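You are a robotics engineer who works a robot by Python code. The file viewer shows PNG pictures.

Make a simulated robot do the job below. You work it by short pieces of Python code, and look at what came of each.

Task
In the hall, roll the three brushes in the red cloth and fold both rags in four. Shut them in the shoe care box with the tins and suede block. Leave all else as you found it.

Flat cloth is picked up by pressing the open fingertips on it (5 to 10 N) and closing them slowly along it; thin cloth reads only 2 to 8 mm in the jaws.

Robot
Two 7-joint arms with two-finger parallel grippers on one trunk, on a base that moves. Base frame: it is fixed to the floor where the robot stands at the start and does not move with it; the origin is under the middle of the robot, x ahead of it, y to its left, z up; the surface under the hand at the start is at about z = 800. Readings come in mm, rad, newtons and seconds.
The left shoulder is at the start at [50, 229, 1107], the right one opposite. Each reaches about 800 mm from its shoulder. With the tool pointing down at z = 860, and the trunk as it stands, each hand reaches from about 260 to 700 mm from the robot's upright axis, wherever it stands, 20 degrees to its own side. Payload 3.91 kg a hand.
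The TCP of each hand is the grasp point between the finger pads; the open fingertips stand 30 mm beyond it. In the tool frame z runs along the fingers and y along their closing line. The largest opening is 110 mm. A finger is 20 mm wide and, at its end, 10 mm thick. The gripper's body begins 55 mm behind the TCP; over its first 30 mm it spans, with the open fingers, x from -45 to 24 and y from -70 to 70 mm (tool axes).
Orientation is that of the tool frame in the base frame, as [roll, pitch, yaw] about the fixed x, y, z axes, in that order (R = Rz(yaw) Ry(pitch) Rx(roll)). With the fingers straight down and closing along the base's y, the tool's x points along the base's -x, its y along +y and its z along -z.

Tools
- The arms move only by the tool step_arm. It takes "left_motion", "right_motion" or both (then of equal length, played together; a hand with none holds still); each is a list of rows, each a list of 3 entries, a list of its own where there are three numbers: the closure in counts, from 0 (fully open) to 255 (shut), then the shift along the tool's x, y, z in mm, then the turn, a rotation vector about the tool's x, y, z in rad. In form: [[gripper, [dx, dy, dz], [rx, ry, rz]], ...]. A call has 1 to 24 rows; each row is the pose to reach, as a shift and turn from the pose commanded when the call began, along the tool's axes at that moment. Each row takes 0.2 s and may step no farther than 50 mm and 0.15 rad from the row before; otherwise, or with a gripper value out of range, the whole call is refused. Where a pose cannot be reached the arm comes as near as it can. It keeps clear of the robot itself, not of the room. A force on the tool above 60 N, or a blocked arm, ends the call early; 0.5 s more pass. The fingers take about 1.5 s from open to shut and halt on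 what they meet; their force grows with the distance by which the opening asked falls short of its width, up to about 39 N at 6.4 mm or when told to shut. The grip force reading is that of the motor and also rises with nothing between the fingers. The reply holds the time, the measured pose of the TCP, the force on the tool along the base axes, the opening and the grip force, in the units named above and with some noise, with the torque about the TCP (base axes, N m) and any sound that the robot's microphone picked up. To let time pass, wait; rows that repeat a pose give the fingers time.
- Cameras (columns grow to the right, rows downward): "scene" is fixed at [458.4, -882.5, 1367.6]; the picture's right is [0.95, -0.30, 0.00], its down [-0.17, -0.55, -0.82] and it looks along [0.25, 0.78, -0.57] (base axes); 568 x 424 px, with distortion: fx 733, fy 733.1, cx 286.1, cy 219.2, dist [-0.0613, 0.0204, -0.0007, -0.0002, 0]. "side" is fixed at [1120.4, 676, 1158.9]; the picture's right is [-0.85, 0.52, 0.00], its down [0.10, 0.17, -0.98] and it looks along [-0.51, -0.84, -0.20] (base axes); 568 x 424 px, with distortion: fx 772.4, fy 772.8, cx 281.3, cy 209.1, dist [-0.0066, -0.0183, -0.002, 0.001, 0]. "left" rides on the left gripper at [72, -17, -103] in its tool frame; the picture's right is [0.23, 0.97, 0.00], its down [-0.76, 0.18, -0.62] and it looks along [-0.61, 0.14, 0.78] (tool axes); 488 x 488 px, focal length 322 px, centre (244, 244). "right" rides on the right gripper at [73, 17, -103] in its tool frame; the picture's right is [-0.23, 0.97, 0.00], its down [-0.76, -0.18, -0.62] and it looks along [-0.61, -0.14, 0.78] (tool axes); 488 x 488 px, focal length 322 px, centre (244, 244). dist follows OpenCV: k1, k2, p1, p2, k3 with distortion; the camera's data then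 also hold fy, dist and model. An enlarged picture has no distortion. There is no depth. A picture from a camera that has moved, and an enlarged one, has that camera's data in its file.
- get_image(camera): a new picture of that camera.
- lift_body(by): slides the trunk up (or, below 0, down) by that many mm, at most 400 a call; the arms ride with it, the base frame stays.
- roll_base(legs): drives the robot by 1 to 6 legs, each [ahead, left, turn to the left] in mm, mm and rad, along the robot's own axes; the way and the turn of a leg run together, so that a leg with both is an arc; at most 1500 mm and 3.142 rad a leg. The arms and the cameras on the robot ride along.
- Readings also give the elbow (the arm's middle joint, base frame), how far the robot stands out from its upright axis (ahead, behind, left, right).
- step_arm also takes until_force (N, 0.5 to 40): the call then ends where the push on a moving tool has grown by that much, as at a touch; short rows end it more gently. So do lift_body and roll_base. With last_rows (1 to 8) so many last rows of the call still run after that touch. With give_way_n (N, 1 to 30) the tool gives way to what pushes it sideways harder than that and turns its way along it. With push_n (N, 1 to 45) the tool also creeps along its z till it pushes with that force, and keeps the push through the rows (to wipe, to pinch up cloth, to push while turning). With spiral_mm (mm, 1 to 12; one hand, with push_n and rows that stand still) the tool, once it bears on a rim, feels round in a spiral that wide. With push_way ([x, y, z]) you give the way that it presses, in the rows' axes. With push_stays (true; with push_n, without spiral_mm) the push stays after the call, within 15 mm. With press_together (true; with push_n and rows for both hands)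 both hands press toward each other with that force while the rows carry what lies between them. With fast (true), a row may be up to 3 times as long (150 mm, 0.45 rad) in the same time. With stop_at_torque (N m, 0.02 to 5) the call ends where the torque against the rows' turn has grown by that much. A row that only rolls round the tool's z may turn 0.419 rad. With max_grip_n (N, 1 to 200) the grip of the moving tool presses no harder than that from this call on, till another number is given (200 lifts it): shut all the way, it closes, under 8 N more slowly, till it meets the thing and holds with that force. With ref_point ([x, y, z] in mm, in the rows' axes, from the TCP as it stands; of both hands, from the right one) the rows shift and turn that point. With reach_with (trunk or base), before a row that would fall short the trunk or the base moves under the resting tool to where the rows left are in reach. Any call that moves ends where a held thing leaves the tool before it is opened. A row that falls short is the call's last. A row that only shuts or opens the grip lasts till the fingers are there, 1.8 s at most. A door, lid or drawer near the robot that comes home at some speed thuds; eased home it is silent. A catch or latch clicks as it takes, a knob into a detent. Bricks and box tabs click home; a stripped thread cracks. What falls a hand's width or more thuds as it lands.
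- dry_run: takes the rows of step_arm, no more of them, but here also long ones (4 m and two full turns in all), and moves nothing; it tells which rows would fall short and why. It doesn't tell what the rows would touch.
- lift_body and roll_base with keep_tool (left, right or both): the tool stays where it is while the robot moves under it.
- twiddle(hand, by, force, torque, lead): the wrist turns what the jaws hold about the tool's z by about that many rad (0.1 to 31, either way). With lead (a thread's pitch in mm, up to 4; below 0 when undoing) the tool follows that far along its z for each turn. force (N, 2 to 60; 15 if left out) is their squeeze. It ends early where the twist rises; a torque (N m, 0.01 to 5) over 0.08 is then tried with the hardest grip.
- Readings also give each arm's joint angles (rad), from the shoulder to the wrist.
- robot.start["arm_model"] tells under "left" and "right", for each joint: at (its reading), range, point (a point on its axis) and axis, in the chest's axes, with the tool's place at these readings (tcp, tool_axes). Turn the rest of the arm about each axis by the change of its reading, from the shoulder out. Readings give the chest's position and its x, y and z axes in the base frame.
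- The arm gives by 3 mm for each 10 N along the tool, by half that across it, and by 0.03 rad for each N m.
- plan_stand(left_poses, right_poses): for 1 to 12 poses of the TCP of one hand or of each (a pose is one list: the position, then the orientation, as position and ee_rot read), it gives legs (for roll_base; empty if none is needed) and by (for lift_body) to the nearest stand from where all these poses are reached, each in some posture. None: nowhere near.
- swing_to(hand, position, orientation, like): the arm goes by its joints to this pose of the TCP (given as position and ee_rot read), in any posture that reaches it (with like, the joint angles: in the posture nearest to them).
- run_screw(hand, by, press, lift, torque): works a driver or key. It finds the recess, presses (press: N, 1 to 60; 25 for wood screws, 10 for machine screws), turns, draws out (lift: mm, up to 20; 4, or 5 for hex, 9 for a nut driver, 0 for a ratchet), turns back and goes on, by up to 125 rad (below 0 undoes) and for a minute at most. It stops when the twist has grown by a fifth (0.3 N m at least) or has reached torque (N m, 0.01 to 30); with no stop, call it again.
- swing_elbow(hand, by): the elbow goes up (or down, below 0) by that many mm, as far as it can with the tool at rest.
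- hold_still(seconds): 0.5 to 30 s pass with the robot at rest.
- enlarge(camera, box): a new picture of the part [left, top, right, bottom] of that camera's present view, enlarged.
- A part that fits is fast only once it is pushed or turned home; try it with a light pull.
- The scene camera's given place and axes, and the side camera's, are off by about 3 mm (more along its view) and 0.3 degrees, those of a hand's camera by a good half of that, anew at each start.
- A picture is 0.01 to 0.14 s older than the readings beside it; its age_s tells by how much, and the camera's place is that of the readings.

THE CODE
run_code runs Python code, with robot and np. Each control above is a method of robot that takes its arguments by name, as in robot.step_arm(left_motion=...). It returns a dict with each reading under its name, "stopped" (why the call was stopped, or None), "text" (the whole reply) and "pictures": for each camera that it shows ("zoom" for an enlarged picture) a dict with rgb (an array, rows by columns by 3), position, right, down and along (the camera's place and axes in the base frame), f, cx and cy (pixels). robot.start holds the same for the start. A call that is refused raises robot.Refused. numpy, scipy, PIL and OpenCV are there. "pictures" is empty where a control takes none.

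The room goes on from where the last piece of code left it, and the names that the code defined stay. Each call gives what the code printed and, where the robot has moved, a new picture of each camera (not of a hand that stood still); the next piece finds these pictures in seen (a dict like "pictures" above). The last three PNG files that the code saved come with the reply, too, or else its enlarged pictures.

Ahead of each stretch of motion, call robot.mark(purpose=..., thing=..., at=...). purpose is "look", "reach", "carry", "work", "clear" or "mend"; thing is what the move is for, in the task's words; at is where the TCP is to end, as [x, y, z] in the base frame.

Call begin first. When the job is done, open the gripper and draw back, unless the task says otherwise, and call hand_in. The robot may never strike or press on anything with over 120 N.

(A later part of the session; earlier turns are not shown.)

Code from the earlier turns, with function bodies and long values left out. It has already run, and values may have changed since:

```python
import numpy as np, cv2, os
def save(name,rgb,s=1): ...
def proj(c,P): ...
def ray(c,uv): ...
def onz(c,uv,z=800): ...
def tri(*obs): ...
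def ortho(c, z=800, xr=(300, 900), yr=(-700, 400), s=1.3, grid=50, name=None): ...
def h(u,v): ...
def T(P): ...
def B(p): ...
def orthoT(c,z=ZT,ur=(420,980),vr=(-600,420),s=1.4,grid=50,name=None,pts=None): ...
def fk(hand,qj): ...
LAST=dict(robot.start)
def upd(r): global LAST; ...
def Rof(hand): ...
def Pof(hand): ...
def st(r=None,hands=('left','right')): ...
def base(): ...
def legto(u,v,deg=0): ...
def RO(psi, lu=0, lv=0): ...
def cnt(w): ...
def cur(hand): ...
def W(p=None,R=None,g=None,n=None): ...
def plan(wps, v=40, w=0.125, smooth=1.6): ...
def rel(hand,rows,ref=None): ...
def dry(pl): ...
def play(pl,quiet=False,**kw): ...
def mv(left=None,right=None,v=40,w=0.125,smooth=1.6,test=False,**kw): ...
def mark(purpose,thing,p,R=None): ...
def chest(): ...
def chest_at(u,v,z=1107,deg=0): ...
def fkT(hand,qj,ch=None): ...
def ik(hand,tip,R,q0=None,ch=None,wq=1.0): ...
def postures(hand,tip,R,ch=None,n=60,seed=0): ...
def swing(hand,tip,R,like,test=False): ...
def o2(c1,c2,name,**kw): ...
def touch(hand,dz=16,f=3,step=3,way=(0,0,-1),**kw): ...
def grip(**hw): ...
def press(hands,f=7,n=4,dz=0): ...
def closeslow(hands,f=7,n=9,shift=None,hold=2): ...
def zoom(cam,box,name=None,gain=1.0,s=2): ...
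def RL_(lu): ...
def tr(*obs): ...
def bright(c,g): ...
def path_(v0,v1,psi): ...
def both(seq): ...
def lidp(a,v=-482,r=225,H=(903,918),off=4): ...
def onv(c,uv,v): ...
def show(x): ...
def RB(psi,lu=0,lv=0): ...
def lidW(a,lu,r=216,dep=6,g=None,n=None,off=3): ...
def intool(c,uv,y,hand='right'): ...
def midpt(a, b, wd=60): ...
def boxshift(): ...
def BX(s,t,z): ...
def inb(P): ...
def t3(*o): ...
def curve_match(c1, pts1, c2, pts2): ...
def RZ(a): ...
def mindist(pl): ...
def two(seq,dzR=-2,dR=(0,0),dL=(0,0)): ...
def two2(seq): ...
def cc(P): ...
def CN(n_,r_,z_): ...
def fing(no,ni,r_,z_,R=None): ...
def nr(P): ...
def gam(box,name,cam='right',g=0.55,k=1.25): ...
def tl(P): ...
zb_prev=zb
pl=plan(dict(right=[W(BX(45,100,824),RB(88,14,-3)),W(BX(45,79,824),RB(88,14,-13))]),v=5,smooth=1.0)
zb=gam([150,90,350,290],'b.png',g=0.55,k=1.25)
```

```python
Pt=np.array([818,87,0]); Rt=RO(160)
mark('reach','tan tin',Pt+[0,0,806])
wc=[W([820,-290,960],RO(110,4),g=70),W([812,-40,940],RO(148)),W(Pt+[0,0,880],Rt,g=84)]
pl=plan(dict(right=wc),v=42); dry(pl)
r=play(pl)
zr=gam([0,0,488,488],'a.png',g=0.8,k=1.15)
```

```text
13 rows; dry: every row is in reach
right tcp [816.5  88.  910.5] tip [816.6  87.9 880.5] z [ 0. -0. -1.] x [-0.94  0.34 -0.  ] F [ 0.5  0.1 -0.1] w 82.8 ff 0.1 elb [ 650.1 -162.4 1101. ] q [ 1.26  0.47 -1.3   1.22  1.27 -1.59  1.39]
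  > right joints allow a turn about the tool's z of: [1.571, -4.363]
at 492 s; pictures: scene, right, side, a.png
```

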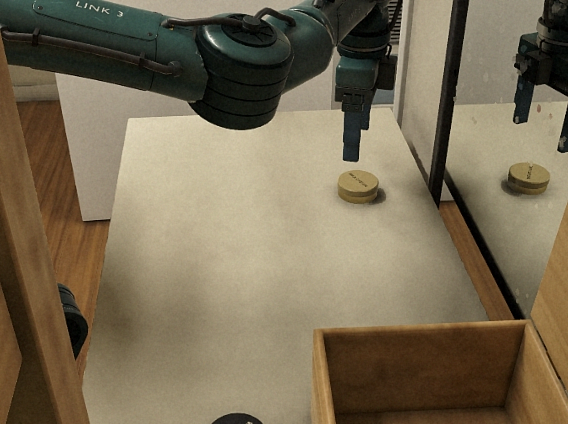

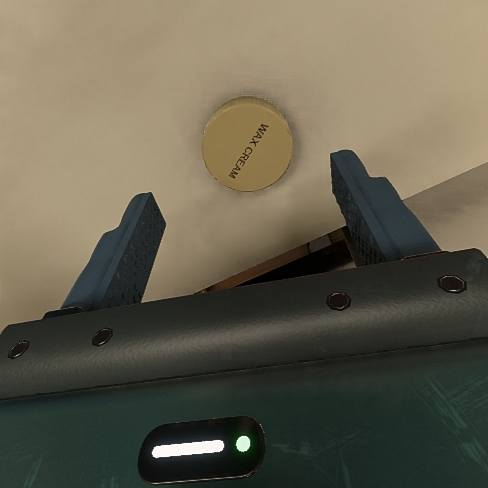

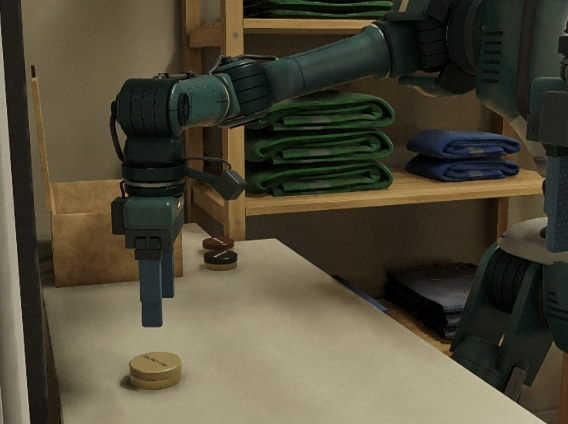

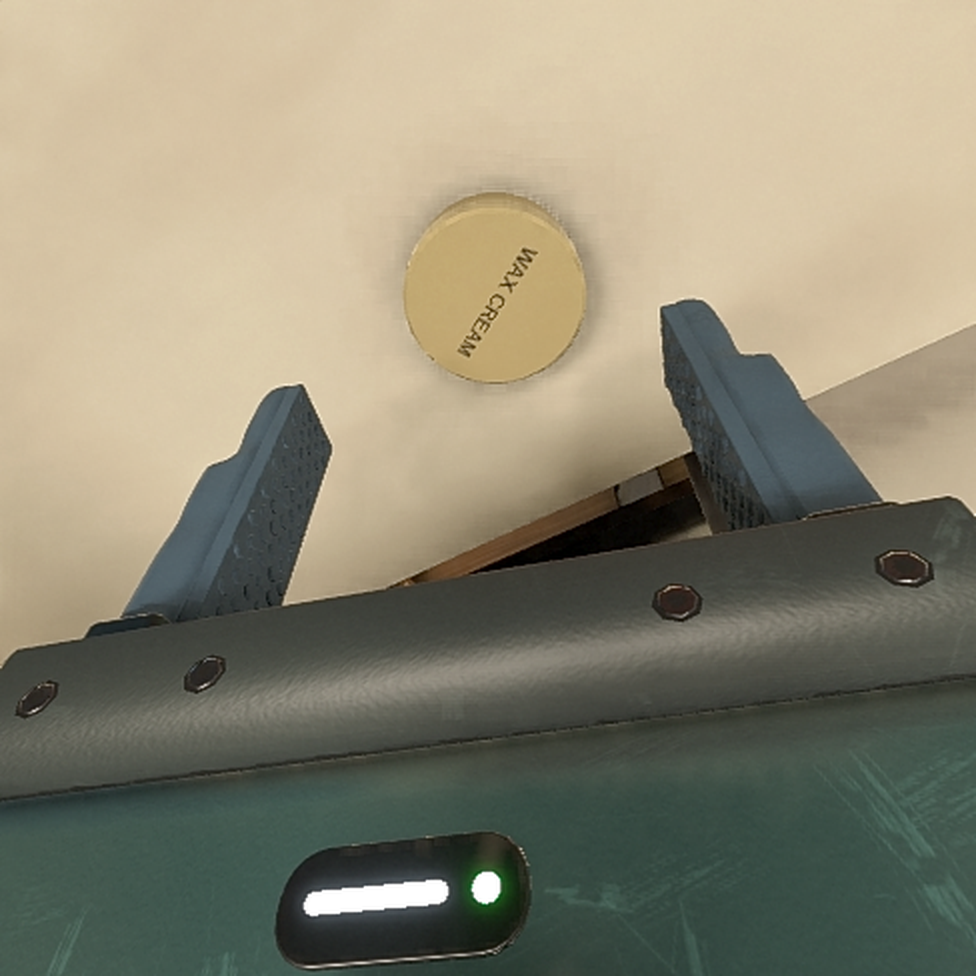

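```python
def circ(c,pts,z_):
    P=np.array([T(onz(c,h(*a),z_))[:2] for a in pts]); A=np.c_[2*P,np.ones(len(P))]; s_=np.linalg.lstsq(A,(P**2).sum(1),rcond=None)[0]
    return s_[:2],np.sqrt(s_[2]+s_[0]**2+s_[1]**2)
c_,rr=circ(zr,[(404,295),(585,292),(495,383),(490,208),(430,357),(560,355),(430,232),(555,232)],822); print(c_,rr)
Pt=np.r_[c_,0]
r=mv(right=[W(Pt+[0,0,835]),W(Pt+[0,0,805],g=78)],v=22,quiet=True)
r=grip(right=0,max_grip_n=20)
z3=gam([100,310,210,400],'c.png',cam='side',g=0.7,k=1.2)
```

```text
[820.71866628  87.39205424] 27.753666649479104
right tcp [820.4  86.9 835.4] tip [820.4  87.  805.4] z [ 0.    0.01 -1.  ] x [-0.94  0.34  0.  ] F [ 0.2  0.  -0.2] w 57.1 ff 17.7 elb [ 640.4 -151.2 1068. ] q [ 1.15  0.42 -1.32  1.09  1.2  -1.45  1.33]
  > right joints allow a turn about the tool's z of: [1.745, -4.363]
at 495 s; pictures: scene, right, side, c.png
```

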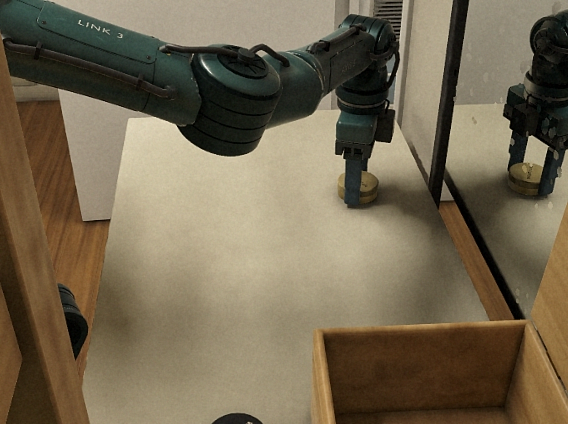

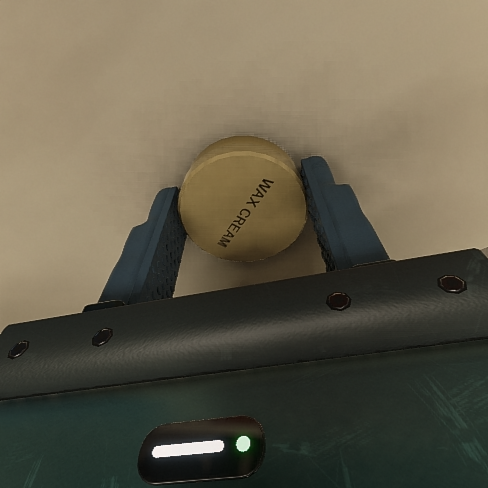

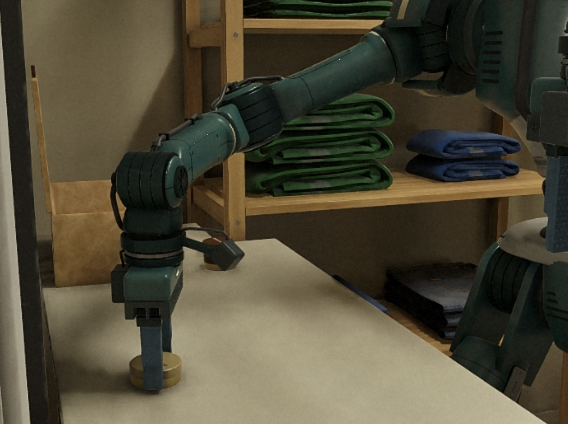

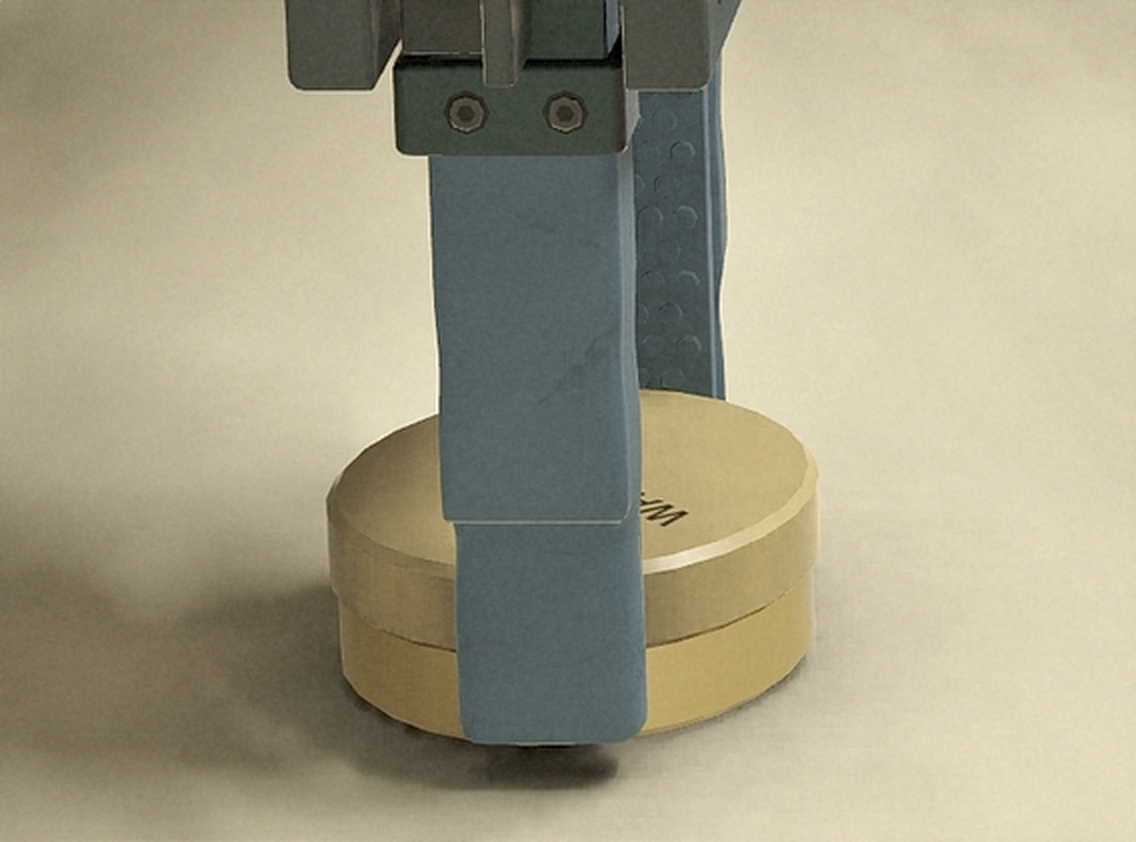

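```python
mark('carry','tan tin',BX(-42,-88,813))
p,R=cur('right')
r=mv(right=[W(p+[0,-2,16])],v=12)
z3=gam([100,300,210,400],'c.png',cam='side',g=0.7,k=1.2)
```

```text
right tcp [820.7  85.  850.9] tip [820.7  85.1 820.9] z [ 0.    0.01 -1.  ] x [-0.94  0.34  0.  ] F [ 0.3  0.1 -1.3] w 57.1 ff 18.2 elb [ 642.2 -155.9 1074.2] q [ 1.17  0.44 -1.31  1.12  1.21 -1.48  1.34]
  > right joints allow a turn about the tool's z of: [1.745, -4.363]
at 496 s; pictures: scene, right, side, c.png
```

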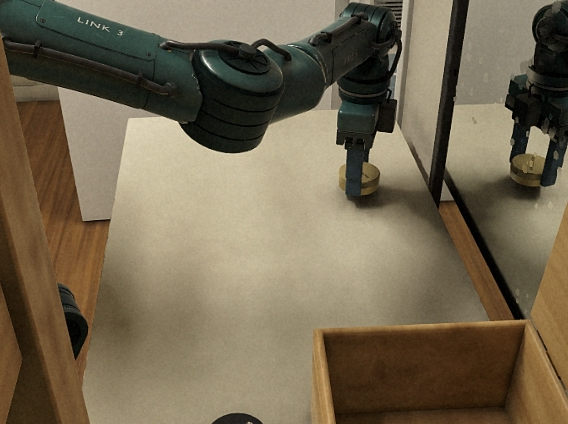

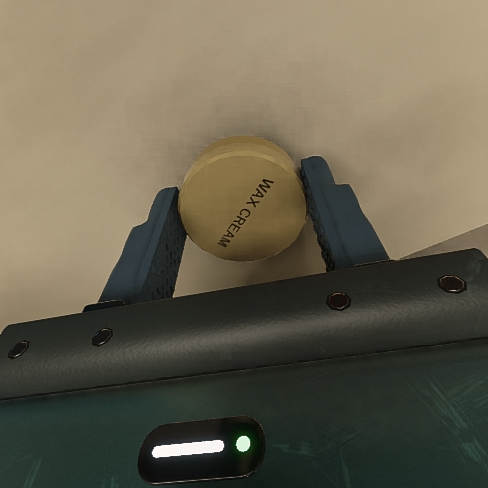

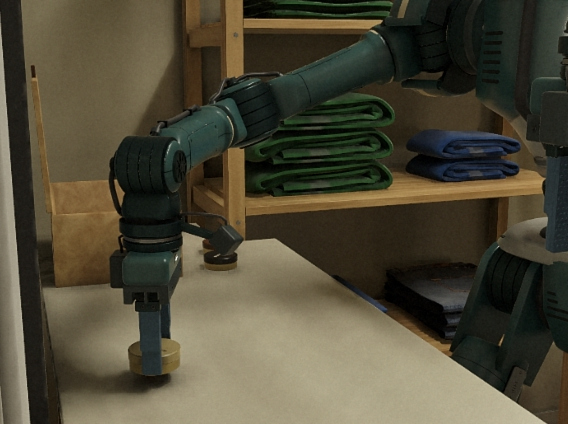

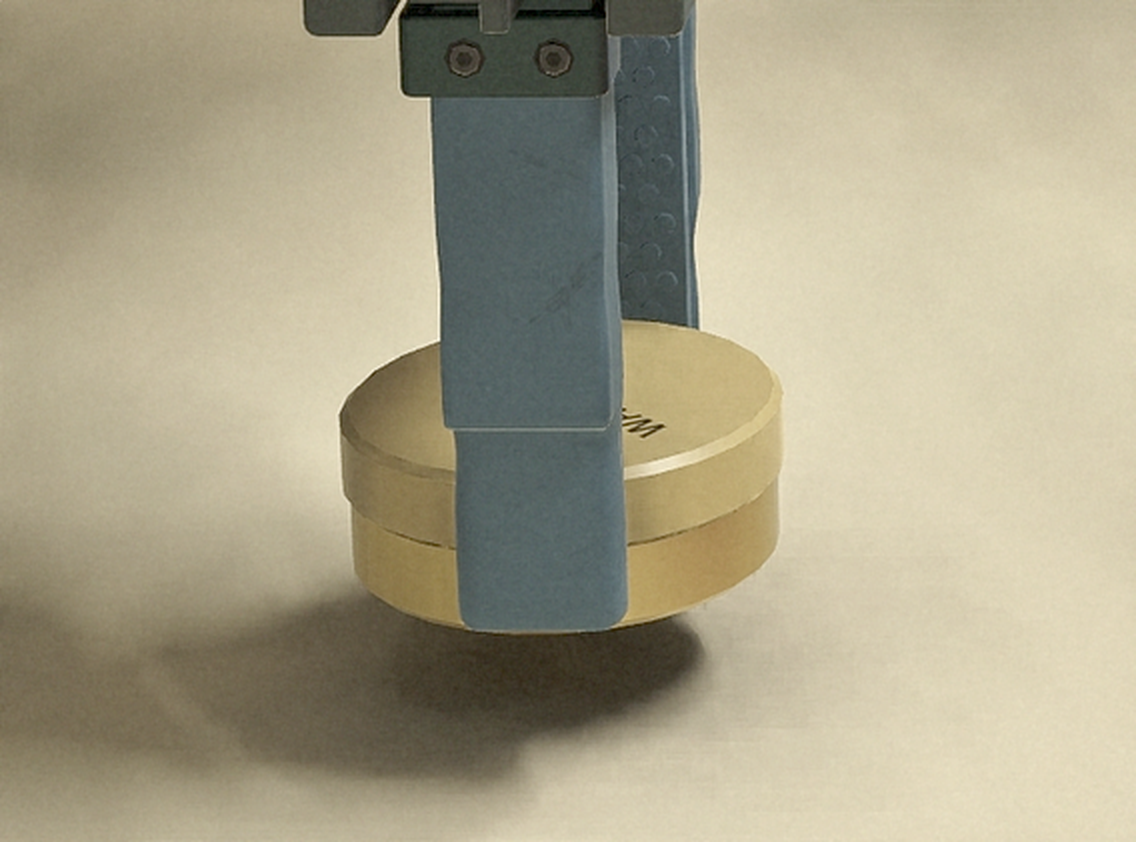

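```python
wc=[W([805,10,915],RO(163)),W([780,-230,958],RO(172)),W(BX(-34,-50,955),RB(180)),W(BX(-36,-82,925),RB(180))]
pl=plan(dict(right=wc),v=42); dry(pl)
r=play(pl)
print(inb(cur('right')[0]))
zr=gam([0,0,488,488],'a.png',g=0.55,k=1.25)
```

```text
18 rows; dry: every row is in reach
right tcp [ 759.  -537.2  957. ] tip [ 759.  -537.3  927. ] z [-0. -0. -1.] x [-1.    0.05 -0.  ] F [ 0.2  0.5 -0.8] w 57.1 ff 17.3 elb [ 483.7 -418.7 1174.8] q [ 1.03  1.53 -1.15  0.86  1.63 -1.47 -0.29]
  > right joints allow a turn about the tool's z of: [3.142, -2.618]
[-36.5 -82.  927. ]
at 500 s; pictures: scene, right, side, a.png
```

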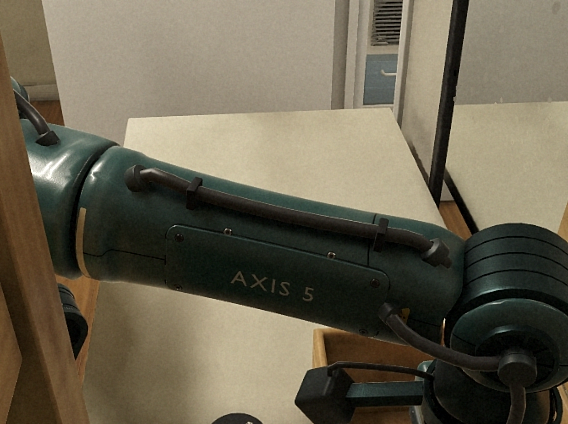

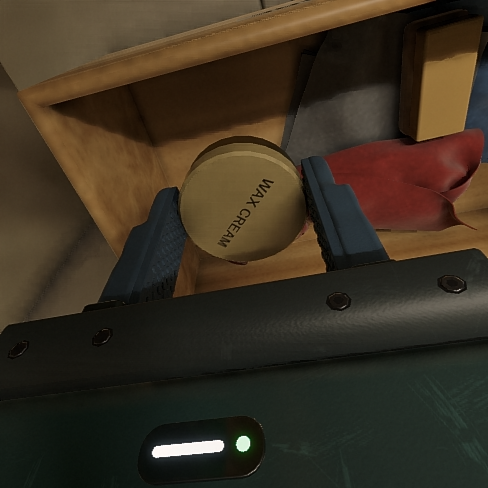

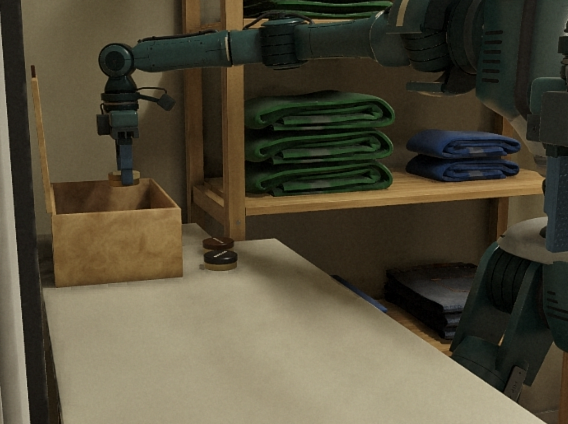

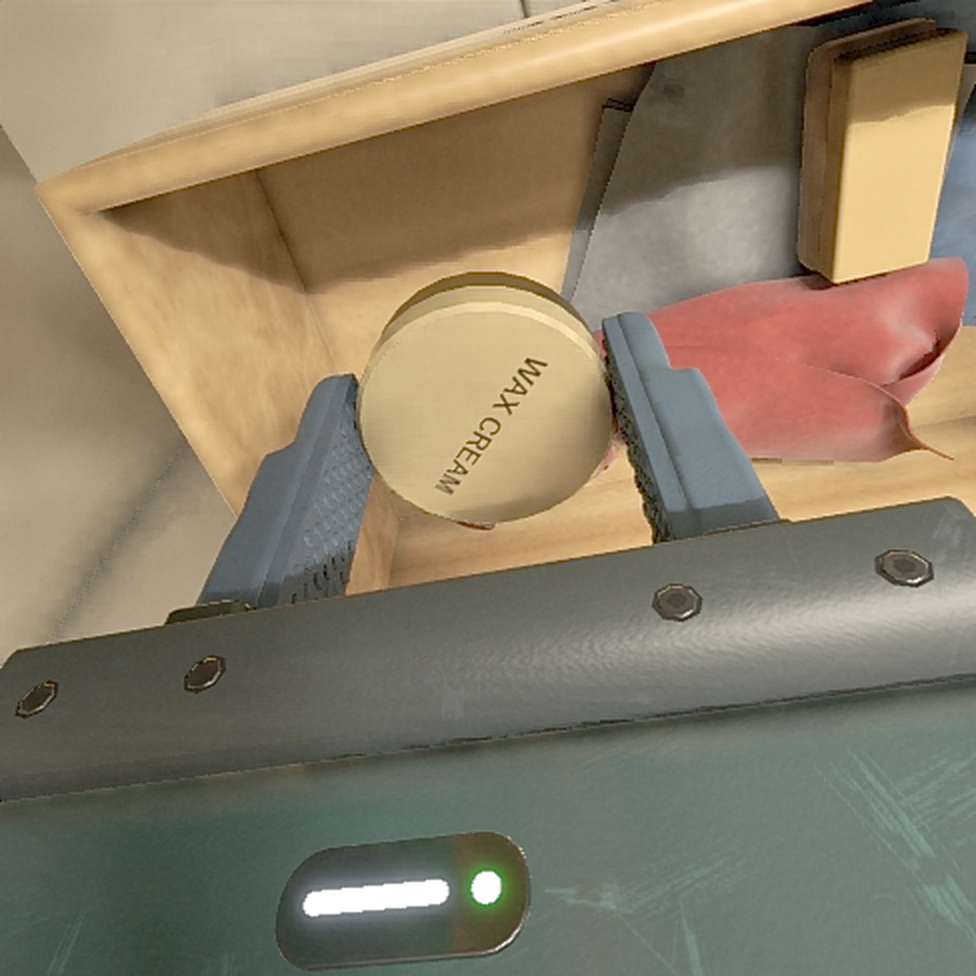

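```python
for a,z_ in [((98,213),915),((257,170),809),((330,345),809),((605,105),812),((565,280),812),((400,125),915)]: print(a,inb(T(onz(zr,h(*a),z_))))
w_=inb(T(onz(zr,h(98,213),915)))[1]
t1=max(w_+57+9,-88); print(t1)
P1=BX(-40,t1,0)
r=mv(right=[W(P1+[0,0,865]),W(P1+[0,0,822])],v=24,quiet=True)
r=touch('right',dz=14,f=3,step=3)
print(inb(cur('right')[0]))
```

```text
(98, 213) [ -90.3 -154.8  915. ]
(257, 170) [ -75.9 -157.7  809. ]
(330, 345) [  -6.3 -158.2  809. ]
(605, 105) [-67.6 -34.9 812. ]
(565, 280) [-12.1 -57.3 812. ]
(400, 125) [-91.  -86.7 915. ]
-88
STOPPED: stopped in row 4 (right hand): the force on the tool changed by as much as was asked; the commanded pose now lies on the row's line, as far along as the tool got
right tcp [ 755.2 -542.4  844. ] tip [ 755.1 -542.6  814. ] z [-0.   -0.01 -1.  ] x [-1.    0.04  0.  ] F [ 0.1  0.1 -0.8] w 57.1 ff 17.8 elb [ 513.1 -399.  1139. ] q [ 0.91  1.38 -1.4   0.65  1.89 -1.19 -0.42]
  > right joints allow a turn about the tool's z of: [3.316, -2.443]
  > stopped in row 4 (right hand): the force on the tool changed by as much as was asked; the commanded pose now lies on the row's line, as far along as the tool got
[-40.2 -87.4 814. ]
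at 503 s; pictures: scene, right, side
```

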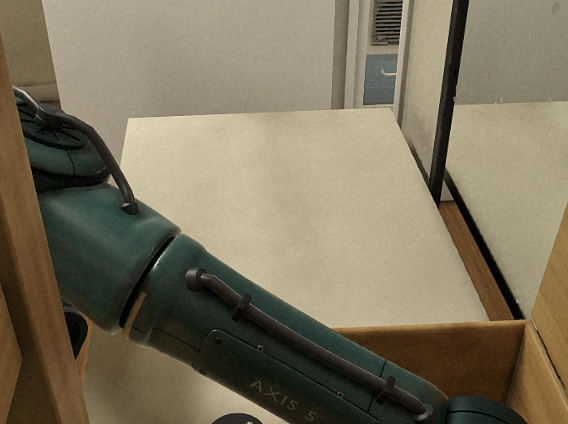

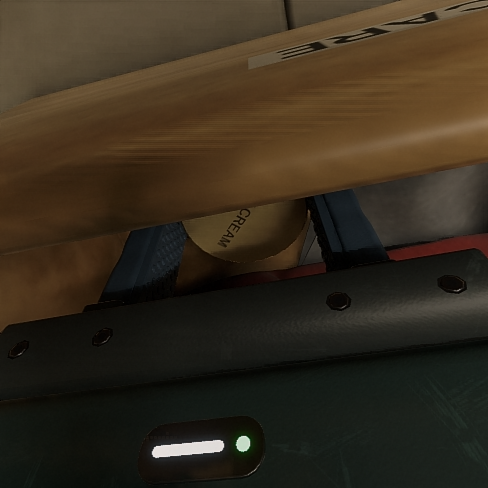

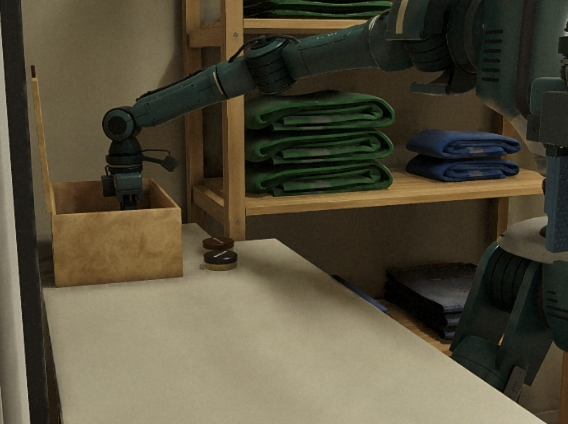

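```python
TIN1=cur('right')[0].copy()
p,R=cur('right')
Pb=np.array([628,-336,0]); Rb_=RO(180)
wc=[W(p+[0,0,1],g=68,n=2),W(p+[0,3,70]),W(BX(-42,-70,950),g=76),W([668,-400,950],RO(180),g=82),W(Pb+[0,0,885],Rb_,g=82)]
pl=plan(dict(right=wc),v=36,smooth=1.4); dry(pl)
def chk(pl,extra=[]):
    q=np.array(LAST['right_joint angles'])
    for p,R,g in pl['right'][::2]+[pl['right'][-1]]+extra:
        q,e,el=ik('right',p,R,q,wq=0.3); _,_,pts=fkT('right',q); print(p.round(),q.round(2),round(e,1),'elb',pts[3].round(),'wr',pts[5].round())
chk(pl,[(Pb+[0,0,805],Rb_,0),(np.array([608,-431,880.]),RO(180,0,-10),0),(np.array([608,-431,805.]),RO(180,0,-10),0),(np.array([608,-431,805.]),RO(180),0),(np.array([608,-431,805.]),RO(270,0,-15),0)])
```

```text
15 rows; dry: every row is in reach
[ 755. -543.  814.] [ 0.91  1.38 -1.4   0.65  1.89 -1.19 -0.42] 0.0 elb [ 513. -399. 1139.] wr [ 756. -541. 1034.]
[ 755. -542.  825.] [ 0.93  1.4  -1.39  0.68  1.87 -1.21 -0.4 ] 0.0 elb [ 509. -402. 1145.] wr [ 756. -541. 1045.]
[ 755. -538.  888.] [ 1.04  1.51 -1.32  0.84  1.73 -1.35 -0.31] 0.0 elb [ 488. -416. 1170.] wr [ 756. -537. 1108.]
[ 749. -518.  945.] [ 1.12  1.61 -1.22  1.03  1.64 -1.49 -0.2 ] 0.0 elb [ 464. -427. 1188.] wr [ 750. -517. 1165.]
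[ 713. -465.  950.] [ 1.11  1.79 -1.28  1.42  1.69 -1.43  0.01] 0.0 elb [ 417. -440. 1211.] wr [ 713. -465. 1170.]
[ 675. -410.  948.] [ 1.11  1.91 -1.32  1.74  1.69 -1.37  0.19] 0.0 elb [ 382. -444. 1227.] wr [ 675. -410. 1168.]
[ 645. -364.  913.] [ 1.08  1.95 -1.41  1.96  1.62 -1.23  0.36] 0.0 elb [ 373. -444. 1232.] wr [ 645. -364. 1133.]
[ 628. -336.  885.] [ 1.05  1.93 -1.48  2.06  1.55 -1.14  0.48] 0.0 elb [ 377. -443. 1231.] wr [ 628. -336. 1105.]
[ 628. -336.  885.] [ 1.05  1.93 -1.48  2.06  1.55 -1.14  0.48] 0.0 elb [ 377. -443. 1231.] wr [ 628. -336. 1105.]
[ 628 -336  805] [ 0.97  1.79 -1.64  1.95  1.43 -0.91  0.54] 0.0 elb [ 416. -440. 1211.] wr [ 628. -336. 1025.]
[ 608. -431.  880.] [ 0.96  2.03 -1.52  1.96  1.44 -1.07  0.36] 0.0 elb [ 356. -440. 1254.] wr [ 608. -393. 1097.]
[ 608. -431.  805.] [ 0.91  1.88 -1.67  1.86  1.34 -0.87  0.46] 0.0 elb [ 396. -441. 1229.] wr [ 608. -393. 1022.]
[ 608. -431.  805.] [ 0.98  1.9  -1.74  1.75  1.65 -0.82  0.14] 0.0 elb [ 386. -443. 1227.] wr [ 608. -431. 1025.]
[ 608. -431.  805.] [ 0.85  1.86 -1.63  1.9   1.21 -0.92 -0.96] 0.0 elb [ 405. -440. 1229.] wr [ 608. -374. 1018.]
at 503 s; pictures: scene, side
```

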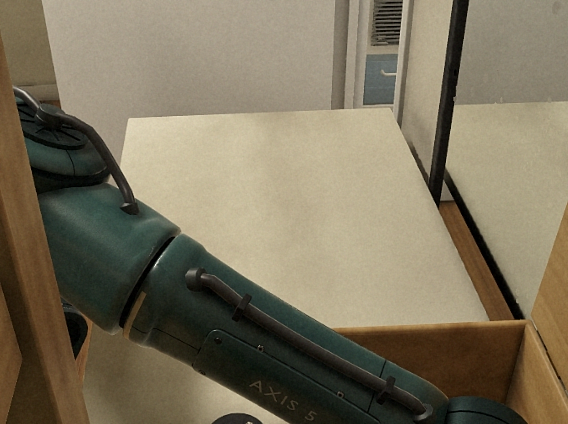

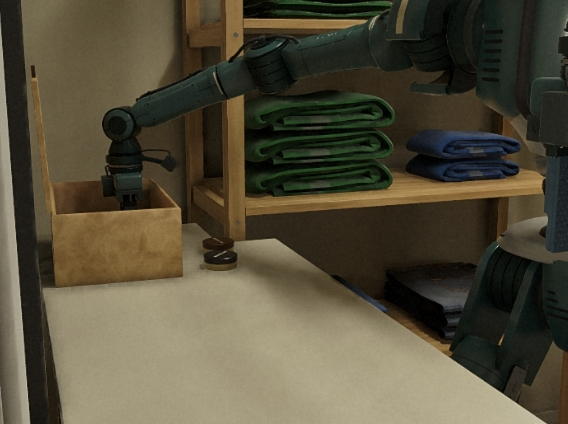

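```python
mark('clear','tan tin',BX(-42,-70,950))
rows=pl['right']
mark('reach','black tin',Pb+[0,0,805])
r=play(pl)
zr=gam([0,0,488,488],'a.png',g=0.8,k=1.15)
```

```text
right tcp [ 627.9 -335.4  916.1] tip [ 627.9 -335.3  886.1] z [ 0.  0. -1.] x [-1.    0.01  0.  ] F [ 0.3 -0.3 -0.1] w 81.8 ff 0.1 elb [ 376.5 -443.4 1230.9] q [ 1.06  1.94 -1.48  2.06  1.55 -1.14  0.48]
  > right joints allow a turn about the tool's z of: [2.443, -3.491]
at 507 s; pictures: scene, right, side, a.png
```

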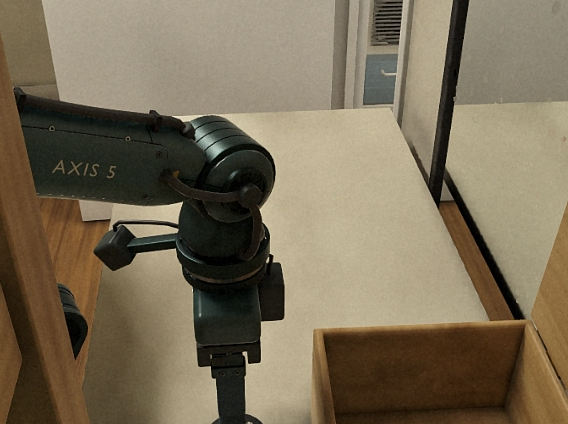

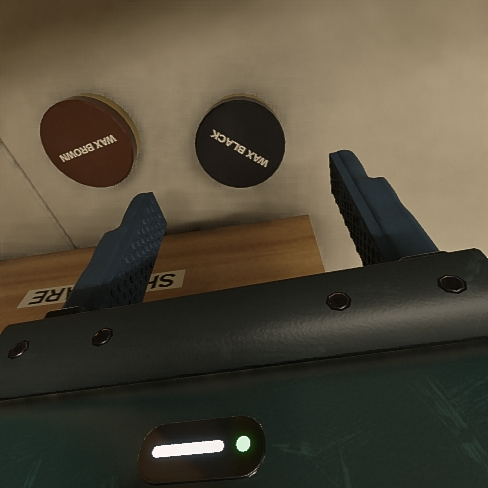

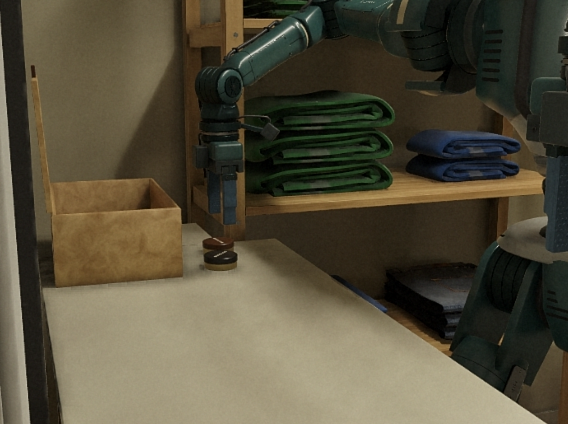

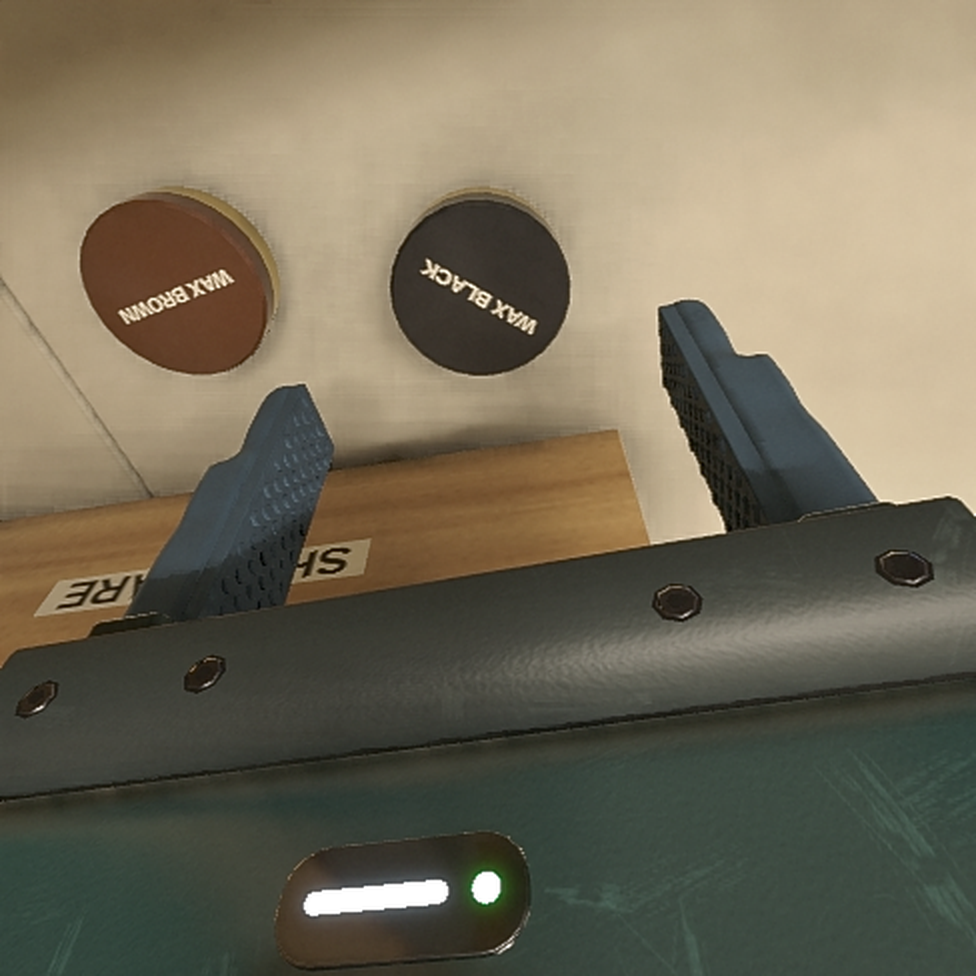

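```python
cb,rb=circ(zr,[(391,290),(570,290),(480,375),(480,200),(418,350),(545,348),(418,222),(542,222)],822)
cw,rw=circ(zr,[(81,255),(268,320),(200,374),(135,197),(120,338),(245,357),(210,225),(100,213)],822)
print(cb,rb,cw,rw)
Pb=np.r_[cb,0]; Pw=np.r_[cw,0]
r=mv(right=[W(Pb+[0,0,835]),W(Pb+[0,0,806],g=76)],v=24,quiet=True)
r=grip(right=0,max_grip_n=20)
if 54<LAST['right_grip_width']<60:
    mark('carry','black tin',TIN1+[0,0,22])
    p,R=cur('right')
    wc=[W(p+[0,0,60]),W([640,-365,948]),W(BX(-50,-50,955),RB(180)),W(TIN1+[0,0,100],RB(180))]
    r=mv(right=wc,v=38)
    print(inb(cur('right')[0]))
    zr=gam([0,0,488,488],'a.png',g=0.55,k=1.25)
```

```text
[ 630.94798214 -338.11078795] 28.263256446658062 [ 608.31789188 -431.16354663] 27.848290585223012
right tcp [ 631.4 -338.5  835.7] tip [ 631.3 -338.5  805.7] z [-0.  0. -1.] x [-1.    0.01  0.  ] F [ 0.2  0.  -0.1] w 56.9 ff 18.4 elb [ 417.8 -439.9 1210.9] q [ 0.96  1.79 -1.62  1.93  1.45 -0.92  0.53]
  > right joints allow a turn about the tool's z of: [2.443, -3.491]
right tcp [ 755.9 -541.9  943.8] tip [ 756.  -541.9  913.8] z [ 0. -0. -1.] x [-1.    0.04 -0.  ] F [ 0.4  0.4 -0.7] w 56.9 ff 18.8 elb [ 483.5 -418.7 1175. ] q [ 1.05  1.53 -1.23  0.84  1.68 -1.42 -0.32]
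  > right joints allow a turn about the tool's z of: [3.316, -2.618]
[-39.3 -86.7 913.8]
at 513 s; pictures: scene, right, side, a.png
```

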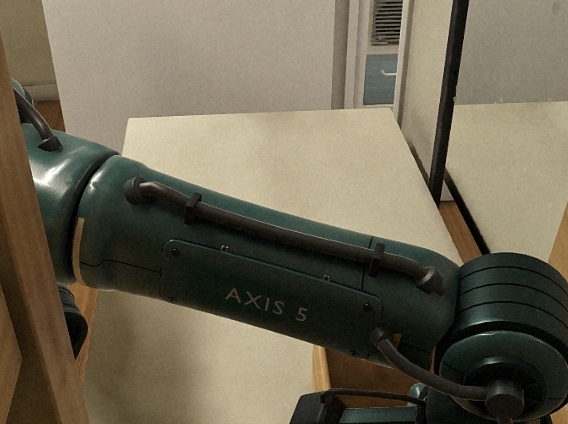

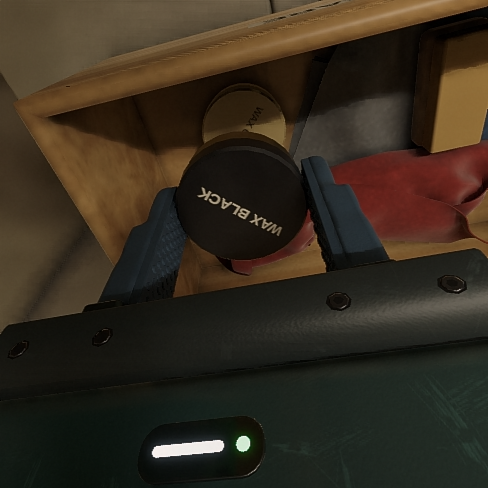

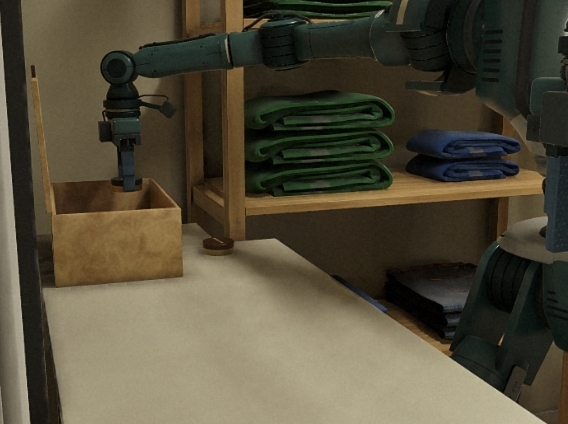

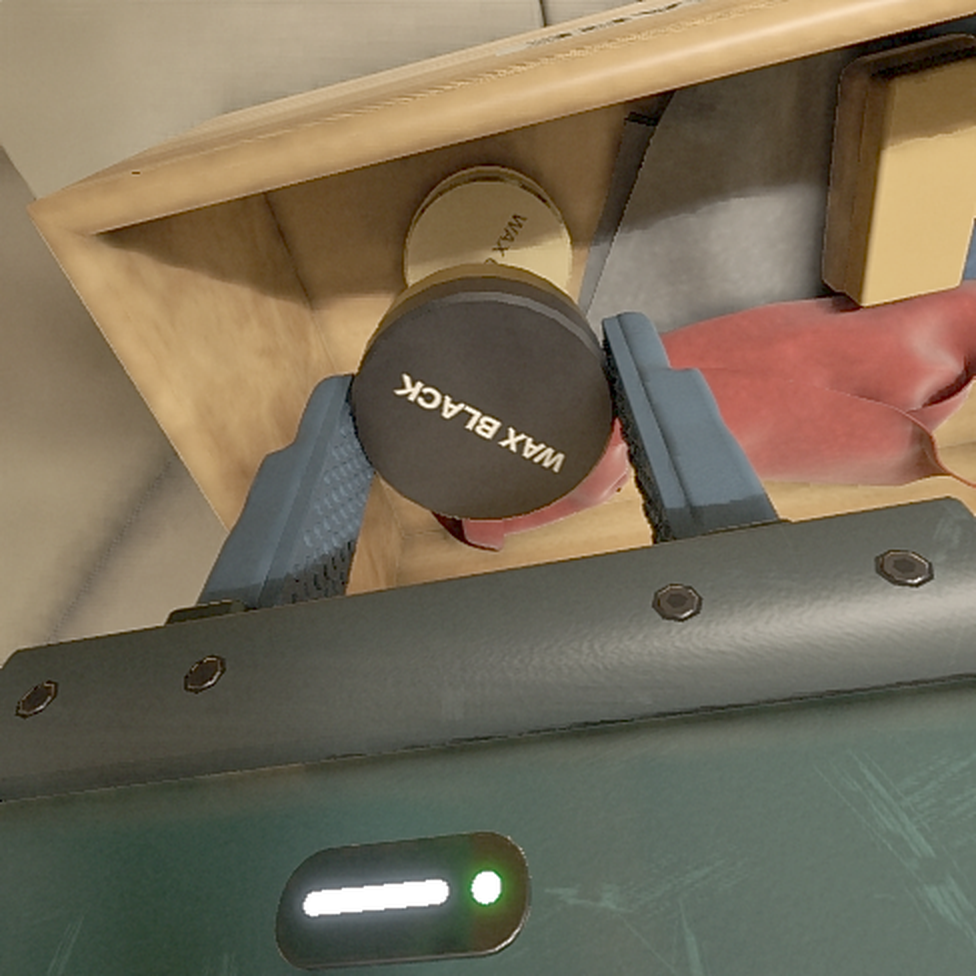

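```python
r=mv(right=[W(TIN1+[0,0,31])],v=22,quiet=True)
r=touch('right',dz=15,f=3,step=3)
TIN2=cur('right')[0].copy(); print(inb(TIN2))
if r['stopped'] and 830<TIN2[2]<842:
    p,R=cur('right')
    mark('reach','brown tin',Pw+[0,0,806])
    wc=[W(p+[0,0,1],g=68,n=2),W(p+[0,3,60]),W(BX(-44,-66,950),g=76),W([655,-440,950],RO(180),g=80),W(Pw+[0,1,875],RO(180),g=80)]
    pl=plan(dict(right=wc),v=36,smooth=1.4); dry(pl); chk(pl)
```

```text
STOPPED: stopped in row 5 (right hand): the force on the tool changed by as much as was asked; the commanded pose now lies on the row's line, as far along as the tool got
right tcp [ 754.1 -543.   864.6] tip [ 754.2 -543.1  834.6] z [ 0.01 -0.   -1.  ] x [-1.    0.04 -0.01] F [-0.1 -0.   0.1] w 56.9 ff 18.9 elb [ 501.6 -406.6 1148.8] q [ 0.87  1.43 -1.29  0.72  1.83 -1.23 -0.39]
  > right joints allow a turn about the tool's z of: [3.316, -2.618]
  > stopped in row 5 (right hand): the force on the tool changed by as much as was asked; the commanded pose now lies on the row's line, as far along as the tool got
[-41.  -88.  834.6]
13 rows; dry: every row is in reach
[ 754. -543.  835.] [ 0.87  1.43 -1.29  0.72  1.83 -1.23 -0.39] 0.0 elb [ 502. -407. 1149.] wr [ 753. -542. 1055.]
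[ 754. -543.  847.] [ 0.89  1.46 -1.28  0.76  1.81 -1.25 -0.37] 0.0 elb [ 497. -410. 1155.] wr [ 753. -542. 1067.]
[ 754. -534.  912.] [ 0.99  1.56 -1.19  0.91  1.69 -1.4  -0.28] 0.0 elb [ 477. -421. 1179.] wr [ 752. -533. 1132.]
[ 729. -502.  950.] [ 1.    1.72 -1.18  1.22  1.7  -1.44 -0.12] 0.0 elb [ 437. -435. 1206.] wr [ 728. -501. 1170.]
[ 675. -457.  950.] [ 1.02  1.93 -1.28  1.6   1.75 -1.33  0.03] 0.0 elb [ 382. -442. 1237.] wr [ 675. -457. 1170.]
[ 632. -435.  913.] [ 1.01  2.03 -1.43  1.79  1.74 -1.16  0.09] 0.0 elb [ 355. -441. 1250.] wr [ 632. -435. 1133.]
[ 608. -430.  875.] [ 0.99  2.04 -1.56  1.85  1.7  -1.01  0.12] 0.0 elb [ 352. -440. 1252.] wr [ 608. -430. 1095.]
[ 608. -430.  875.] [ 0.99  2.04 -1.56  1.85  1.7  -1.01  0.12] 0.0 elb [ 352. -440. 1252.] wr [ 608. -430. 1095.]
at 516 s; pictures: scene, right, side
```

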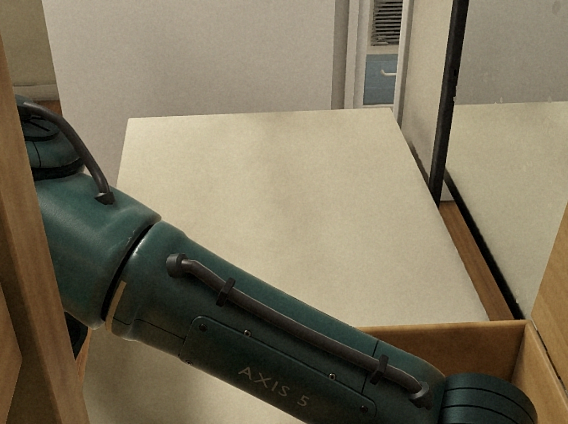

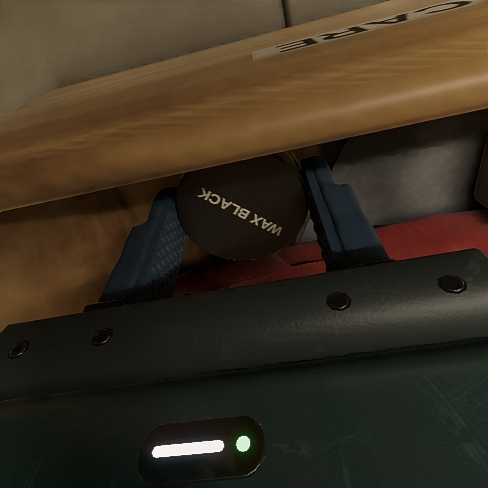

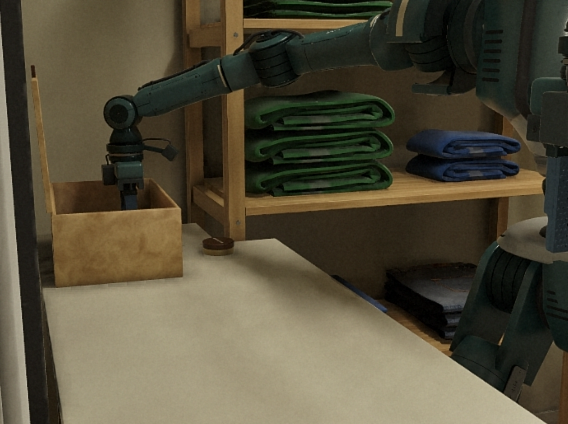

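```python
p,R=cur('right')
Rw=RO(180,0,-3)
wc=[W(p+[0,0,1],g=68,n=2),W(p+[0,3,60]),W(BX(-44,-66,950),g=76),W([660,-432,950],RO(180,0,-4),g=80),W(Pw+[0,3,865],RO(180,0,-4),g=80)]
pl=plan(dict(right=wc),v=32,smooth=1.4); dry(pl)
r=play(pl)
zr=gam([0,0,488,488],'a.png',g=0.8,k=1.15)
```

```text
15 rows; dry: every row is in reach
right tcp [ 608.6 -425.9  896. ] tip [ 608.5 -427.7  866.1] z [-0.01 -0.06 -1.  ] x [-1.  0.  0.] F [ 0.4 -0.  -0.2] w 79.2 ff 0.1 elb [ 361.5 -440.5 1253.1] q [ 0.94  2.02 -1.54  1.88  1.6  -0.99  0.23]
  > right joints allow a turn about the tool's z of: [2.793, -3.142]
at 519 s; pictures: scene, right, side, a.png
```

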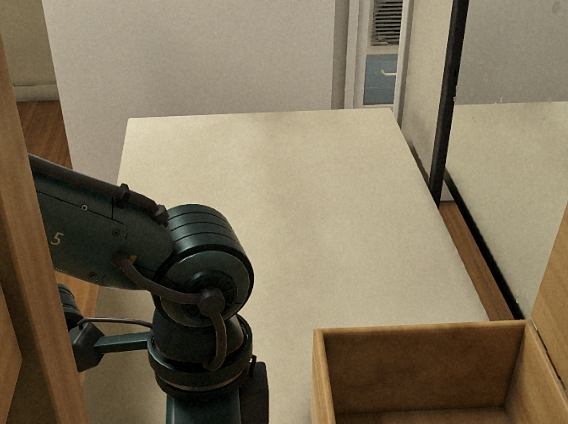

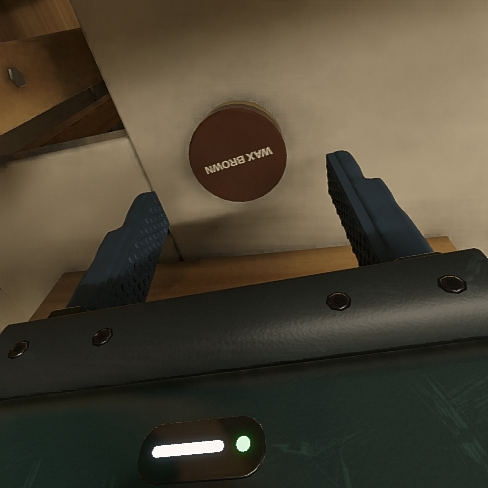

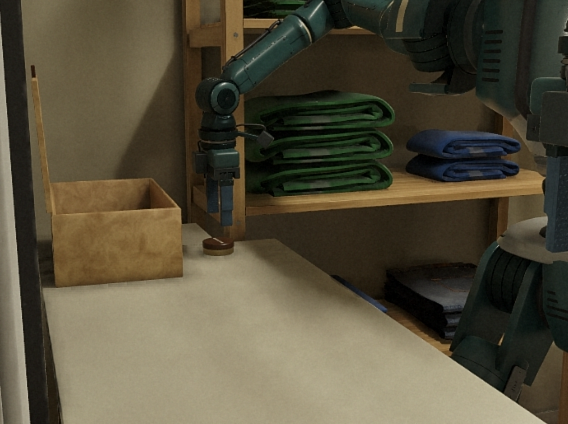

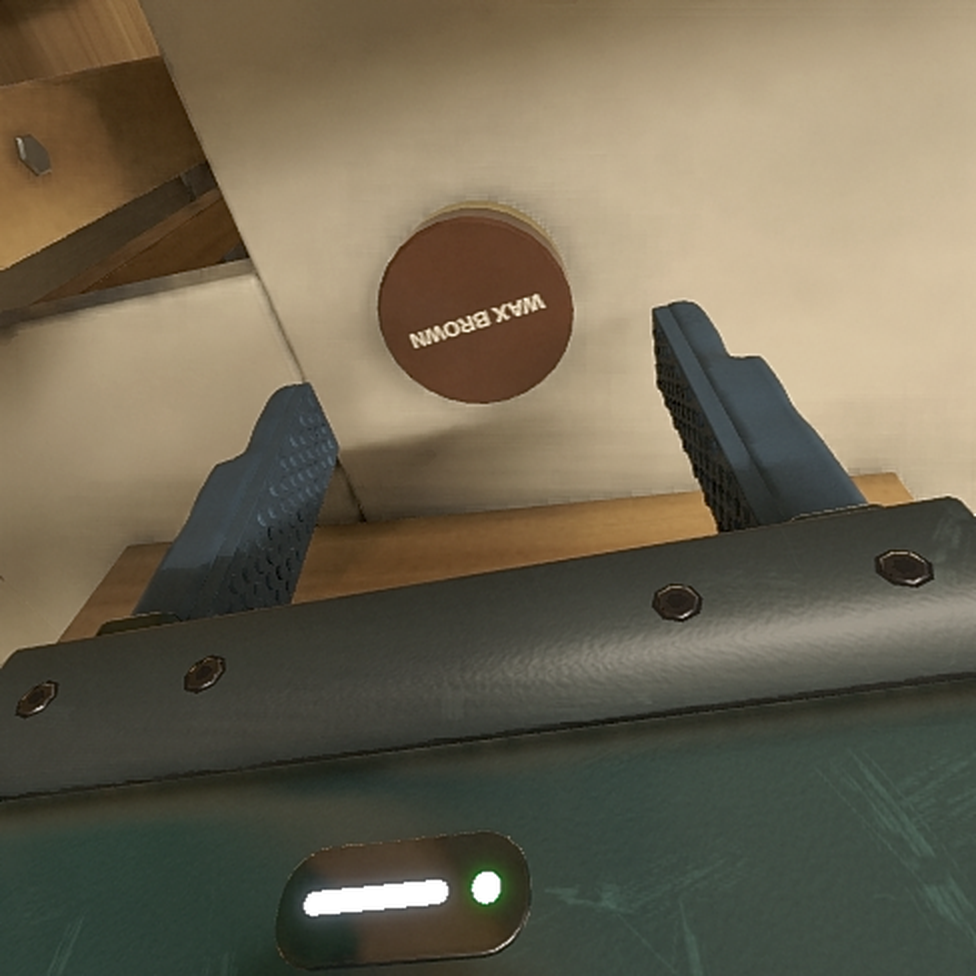

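```python
cw,rw=circ(zr,[(378,308),(573,310),(480,403),(470,215),(408,376),(545,376),(405,240),(543,243)],822); print(cw,rw)
Pw=np.r_[cw,0]
r=mv(right=[W(Pw+[0,0,832],RO(180,0,-2)),W(Pw+[0,0,807],RO(180,0,-1.5),g=74)],v=22,quiet=True)
r=grip(right=0,max_grip_n=20)
if 54<LAST['right_grip_width']<60:
    mark('carry','brown tin',TIN2+[0,0,21])
    p,R=cur('right')
    wc=[W(p+[3,2,60],RO(180,0,-3)),W([645,-430,948]),W(BX(-50,-55,955),RB(180)),W(TIN1+[0,0,105],RB(180))]
    r=mv(right=wc,v=36)
    print(inb(cur('right')[0]))
    zr=gam([0,0,488,488],'a.png',g=0.55,k=1.25)
```

```text
[ 609.7252307  -434.77312693] 28.456949842860976
right tcp [ 610.  -434.6  836.9] tip [ 610.  -435.3  806.9] z [ 0.   -0.02 -1.  ] x [-1. -0.  0.] F [ 0.3 -0.4 -0.3] w 56.9 ff 16.6 elb [ 388.4 -441.9 1230. ] q [ 0.94  1.9  -1.7   1.76  1.63 -0.83  0.16]
  > right joints allow a turn about the tool's z of: [2.793, -3.142]
right tcp [ 754.4 -541.9  950. ] tip [ 754.4 -542.1  920. ] z [ 0.   -0.01 -1.  ] x [-1.    0.04 -0.  ] F [ 0.1  0.2 -1.3] w 56.9 ff 17.0 elb [ 481.2 -420.1 1176.8] q [ 1.    1.54 -1.15  0.86  1.66 -1.44 -0.31]
  > right joints allow a turn about the tool's z of: [3.316, -2.618]
[-40.8 -87.  920. ]
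at 525 s; pictures: scene, right, side, a.png
```

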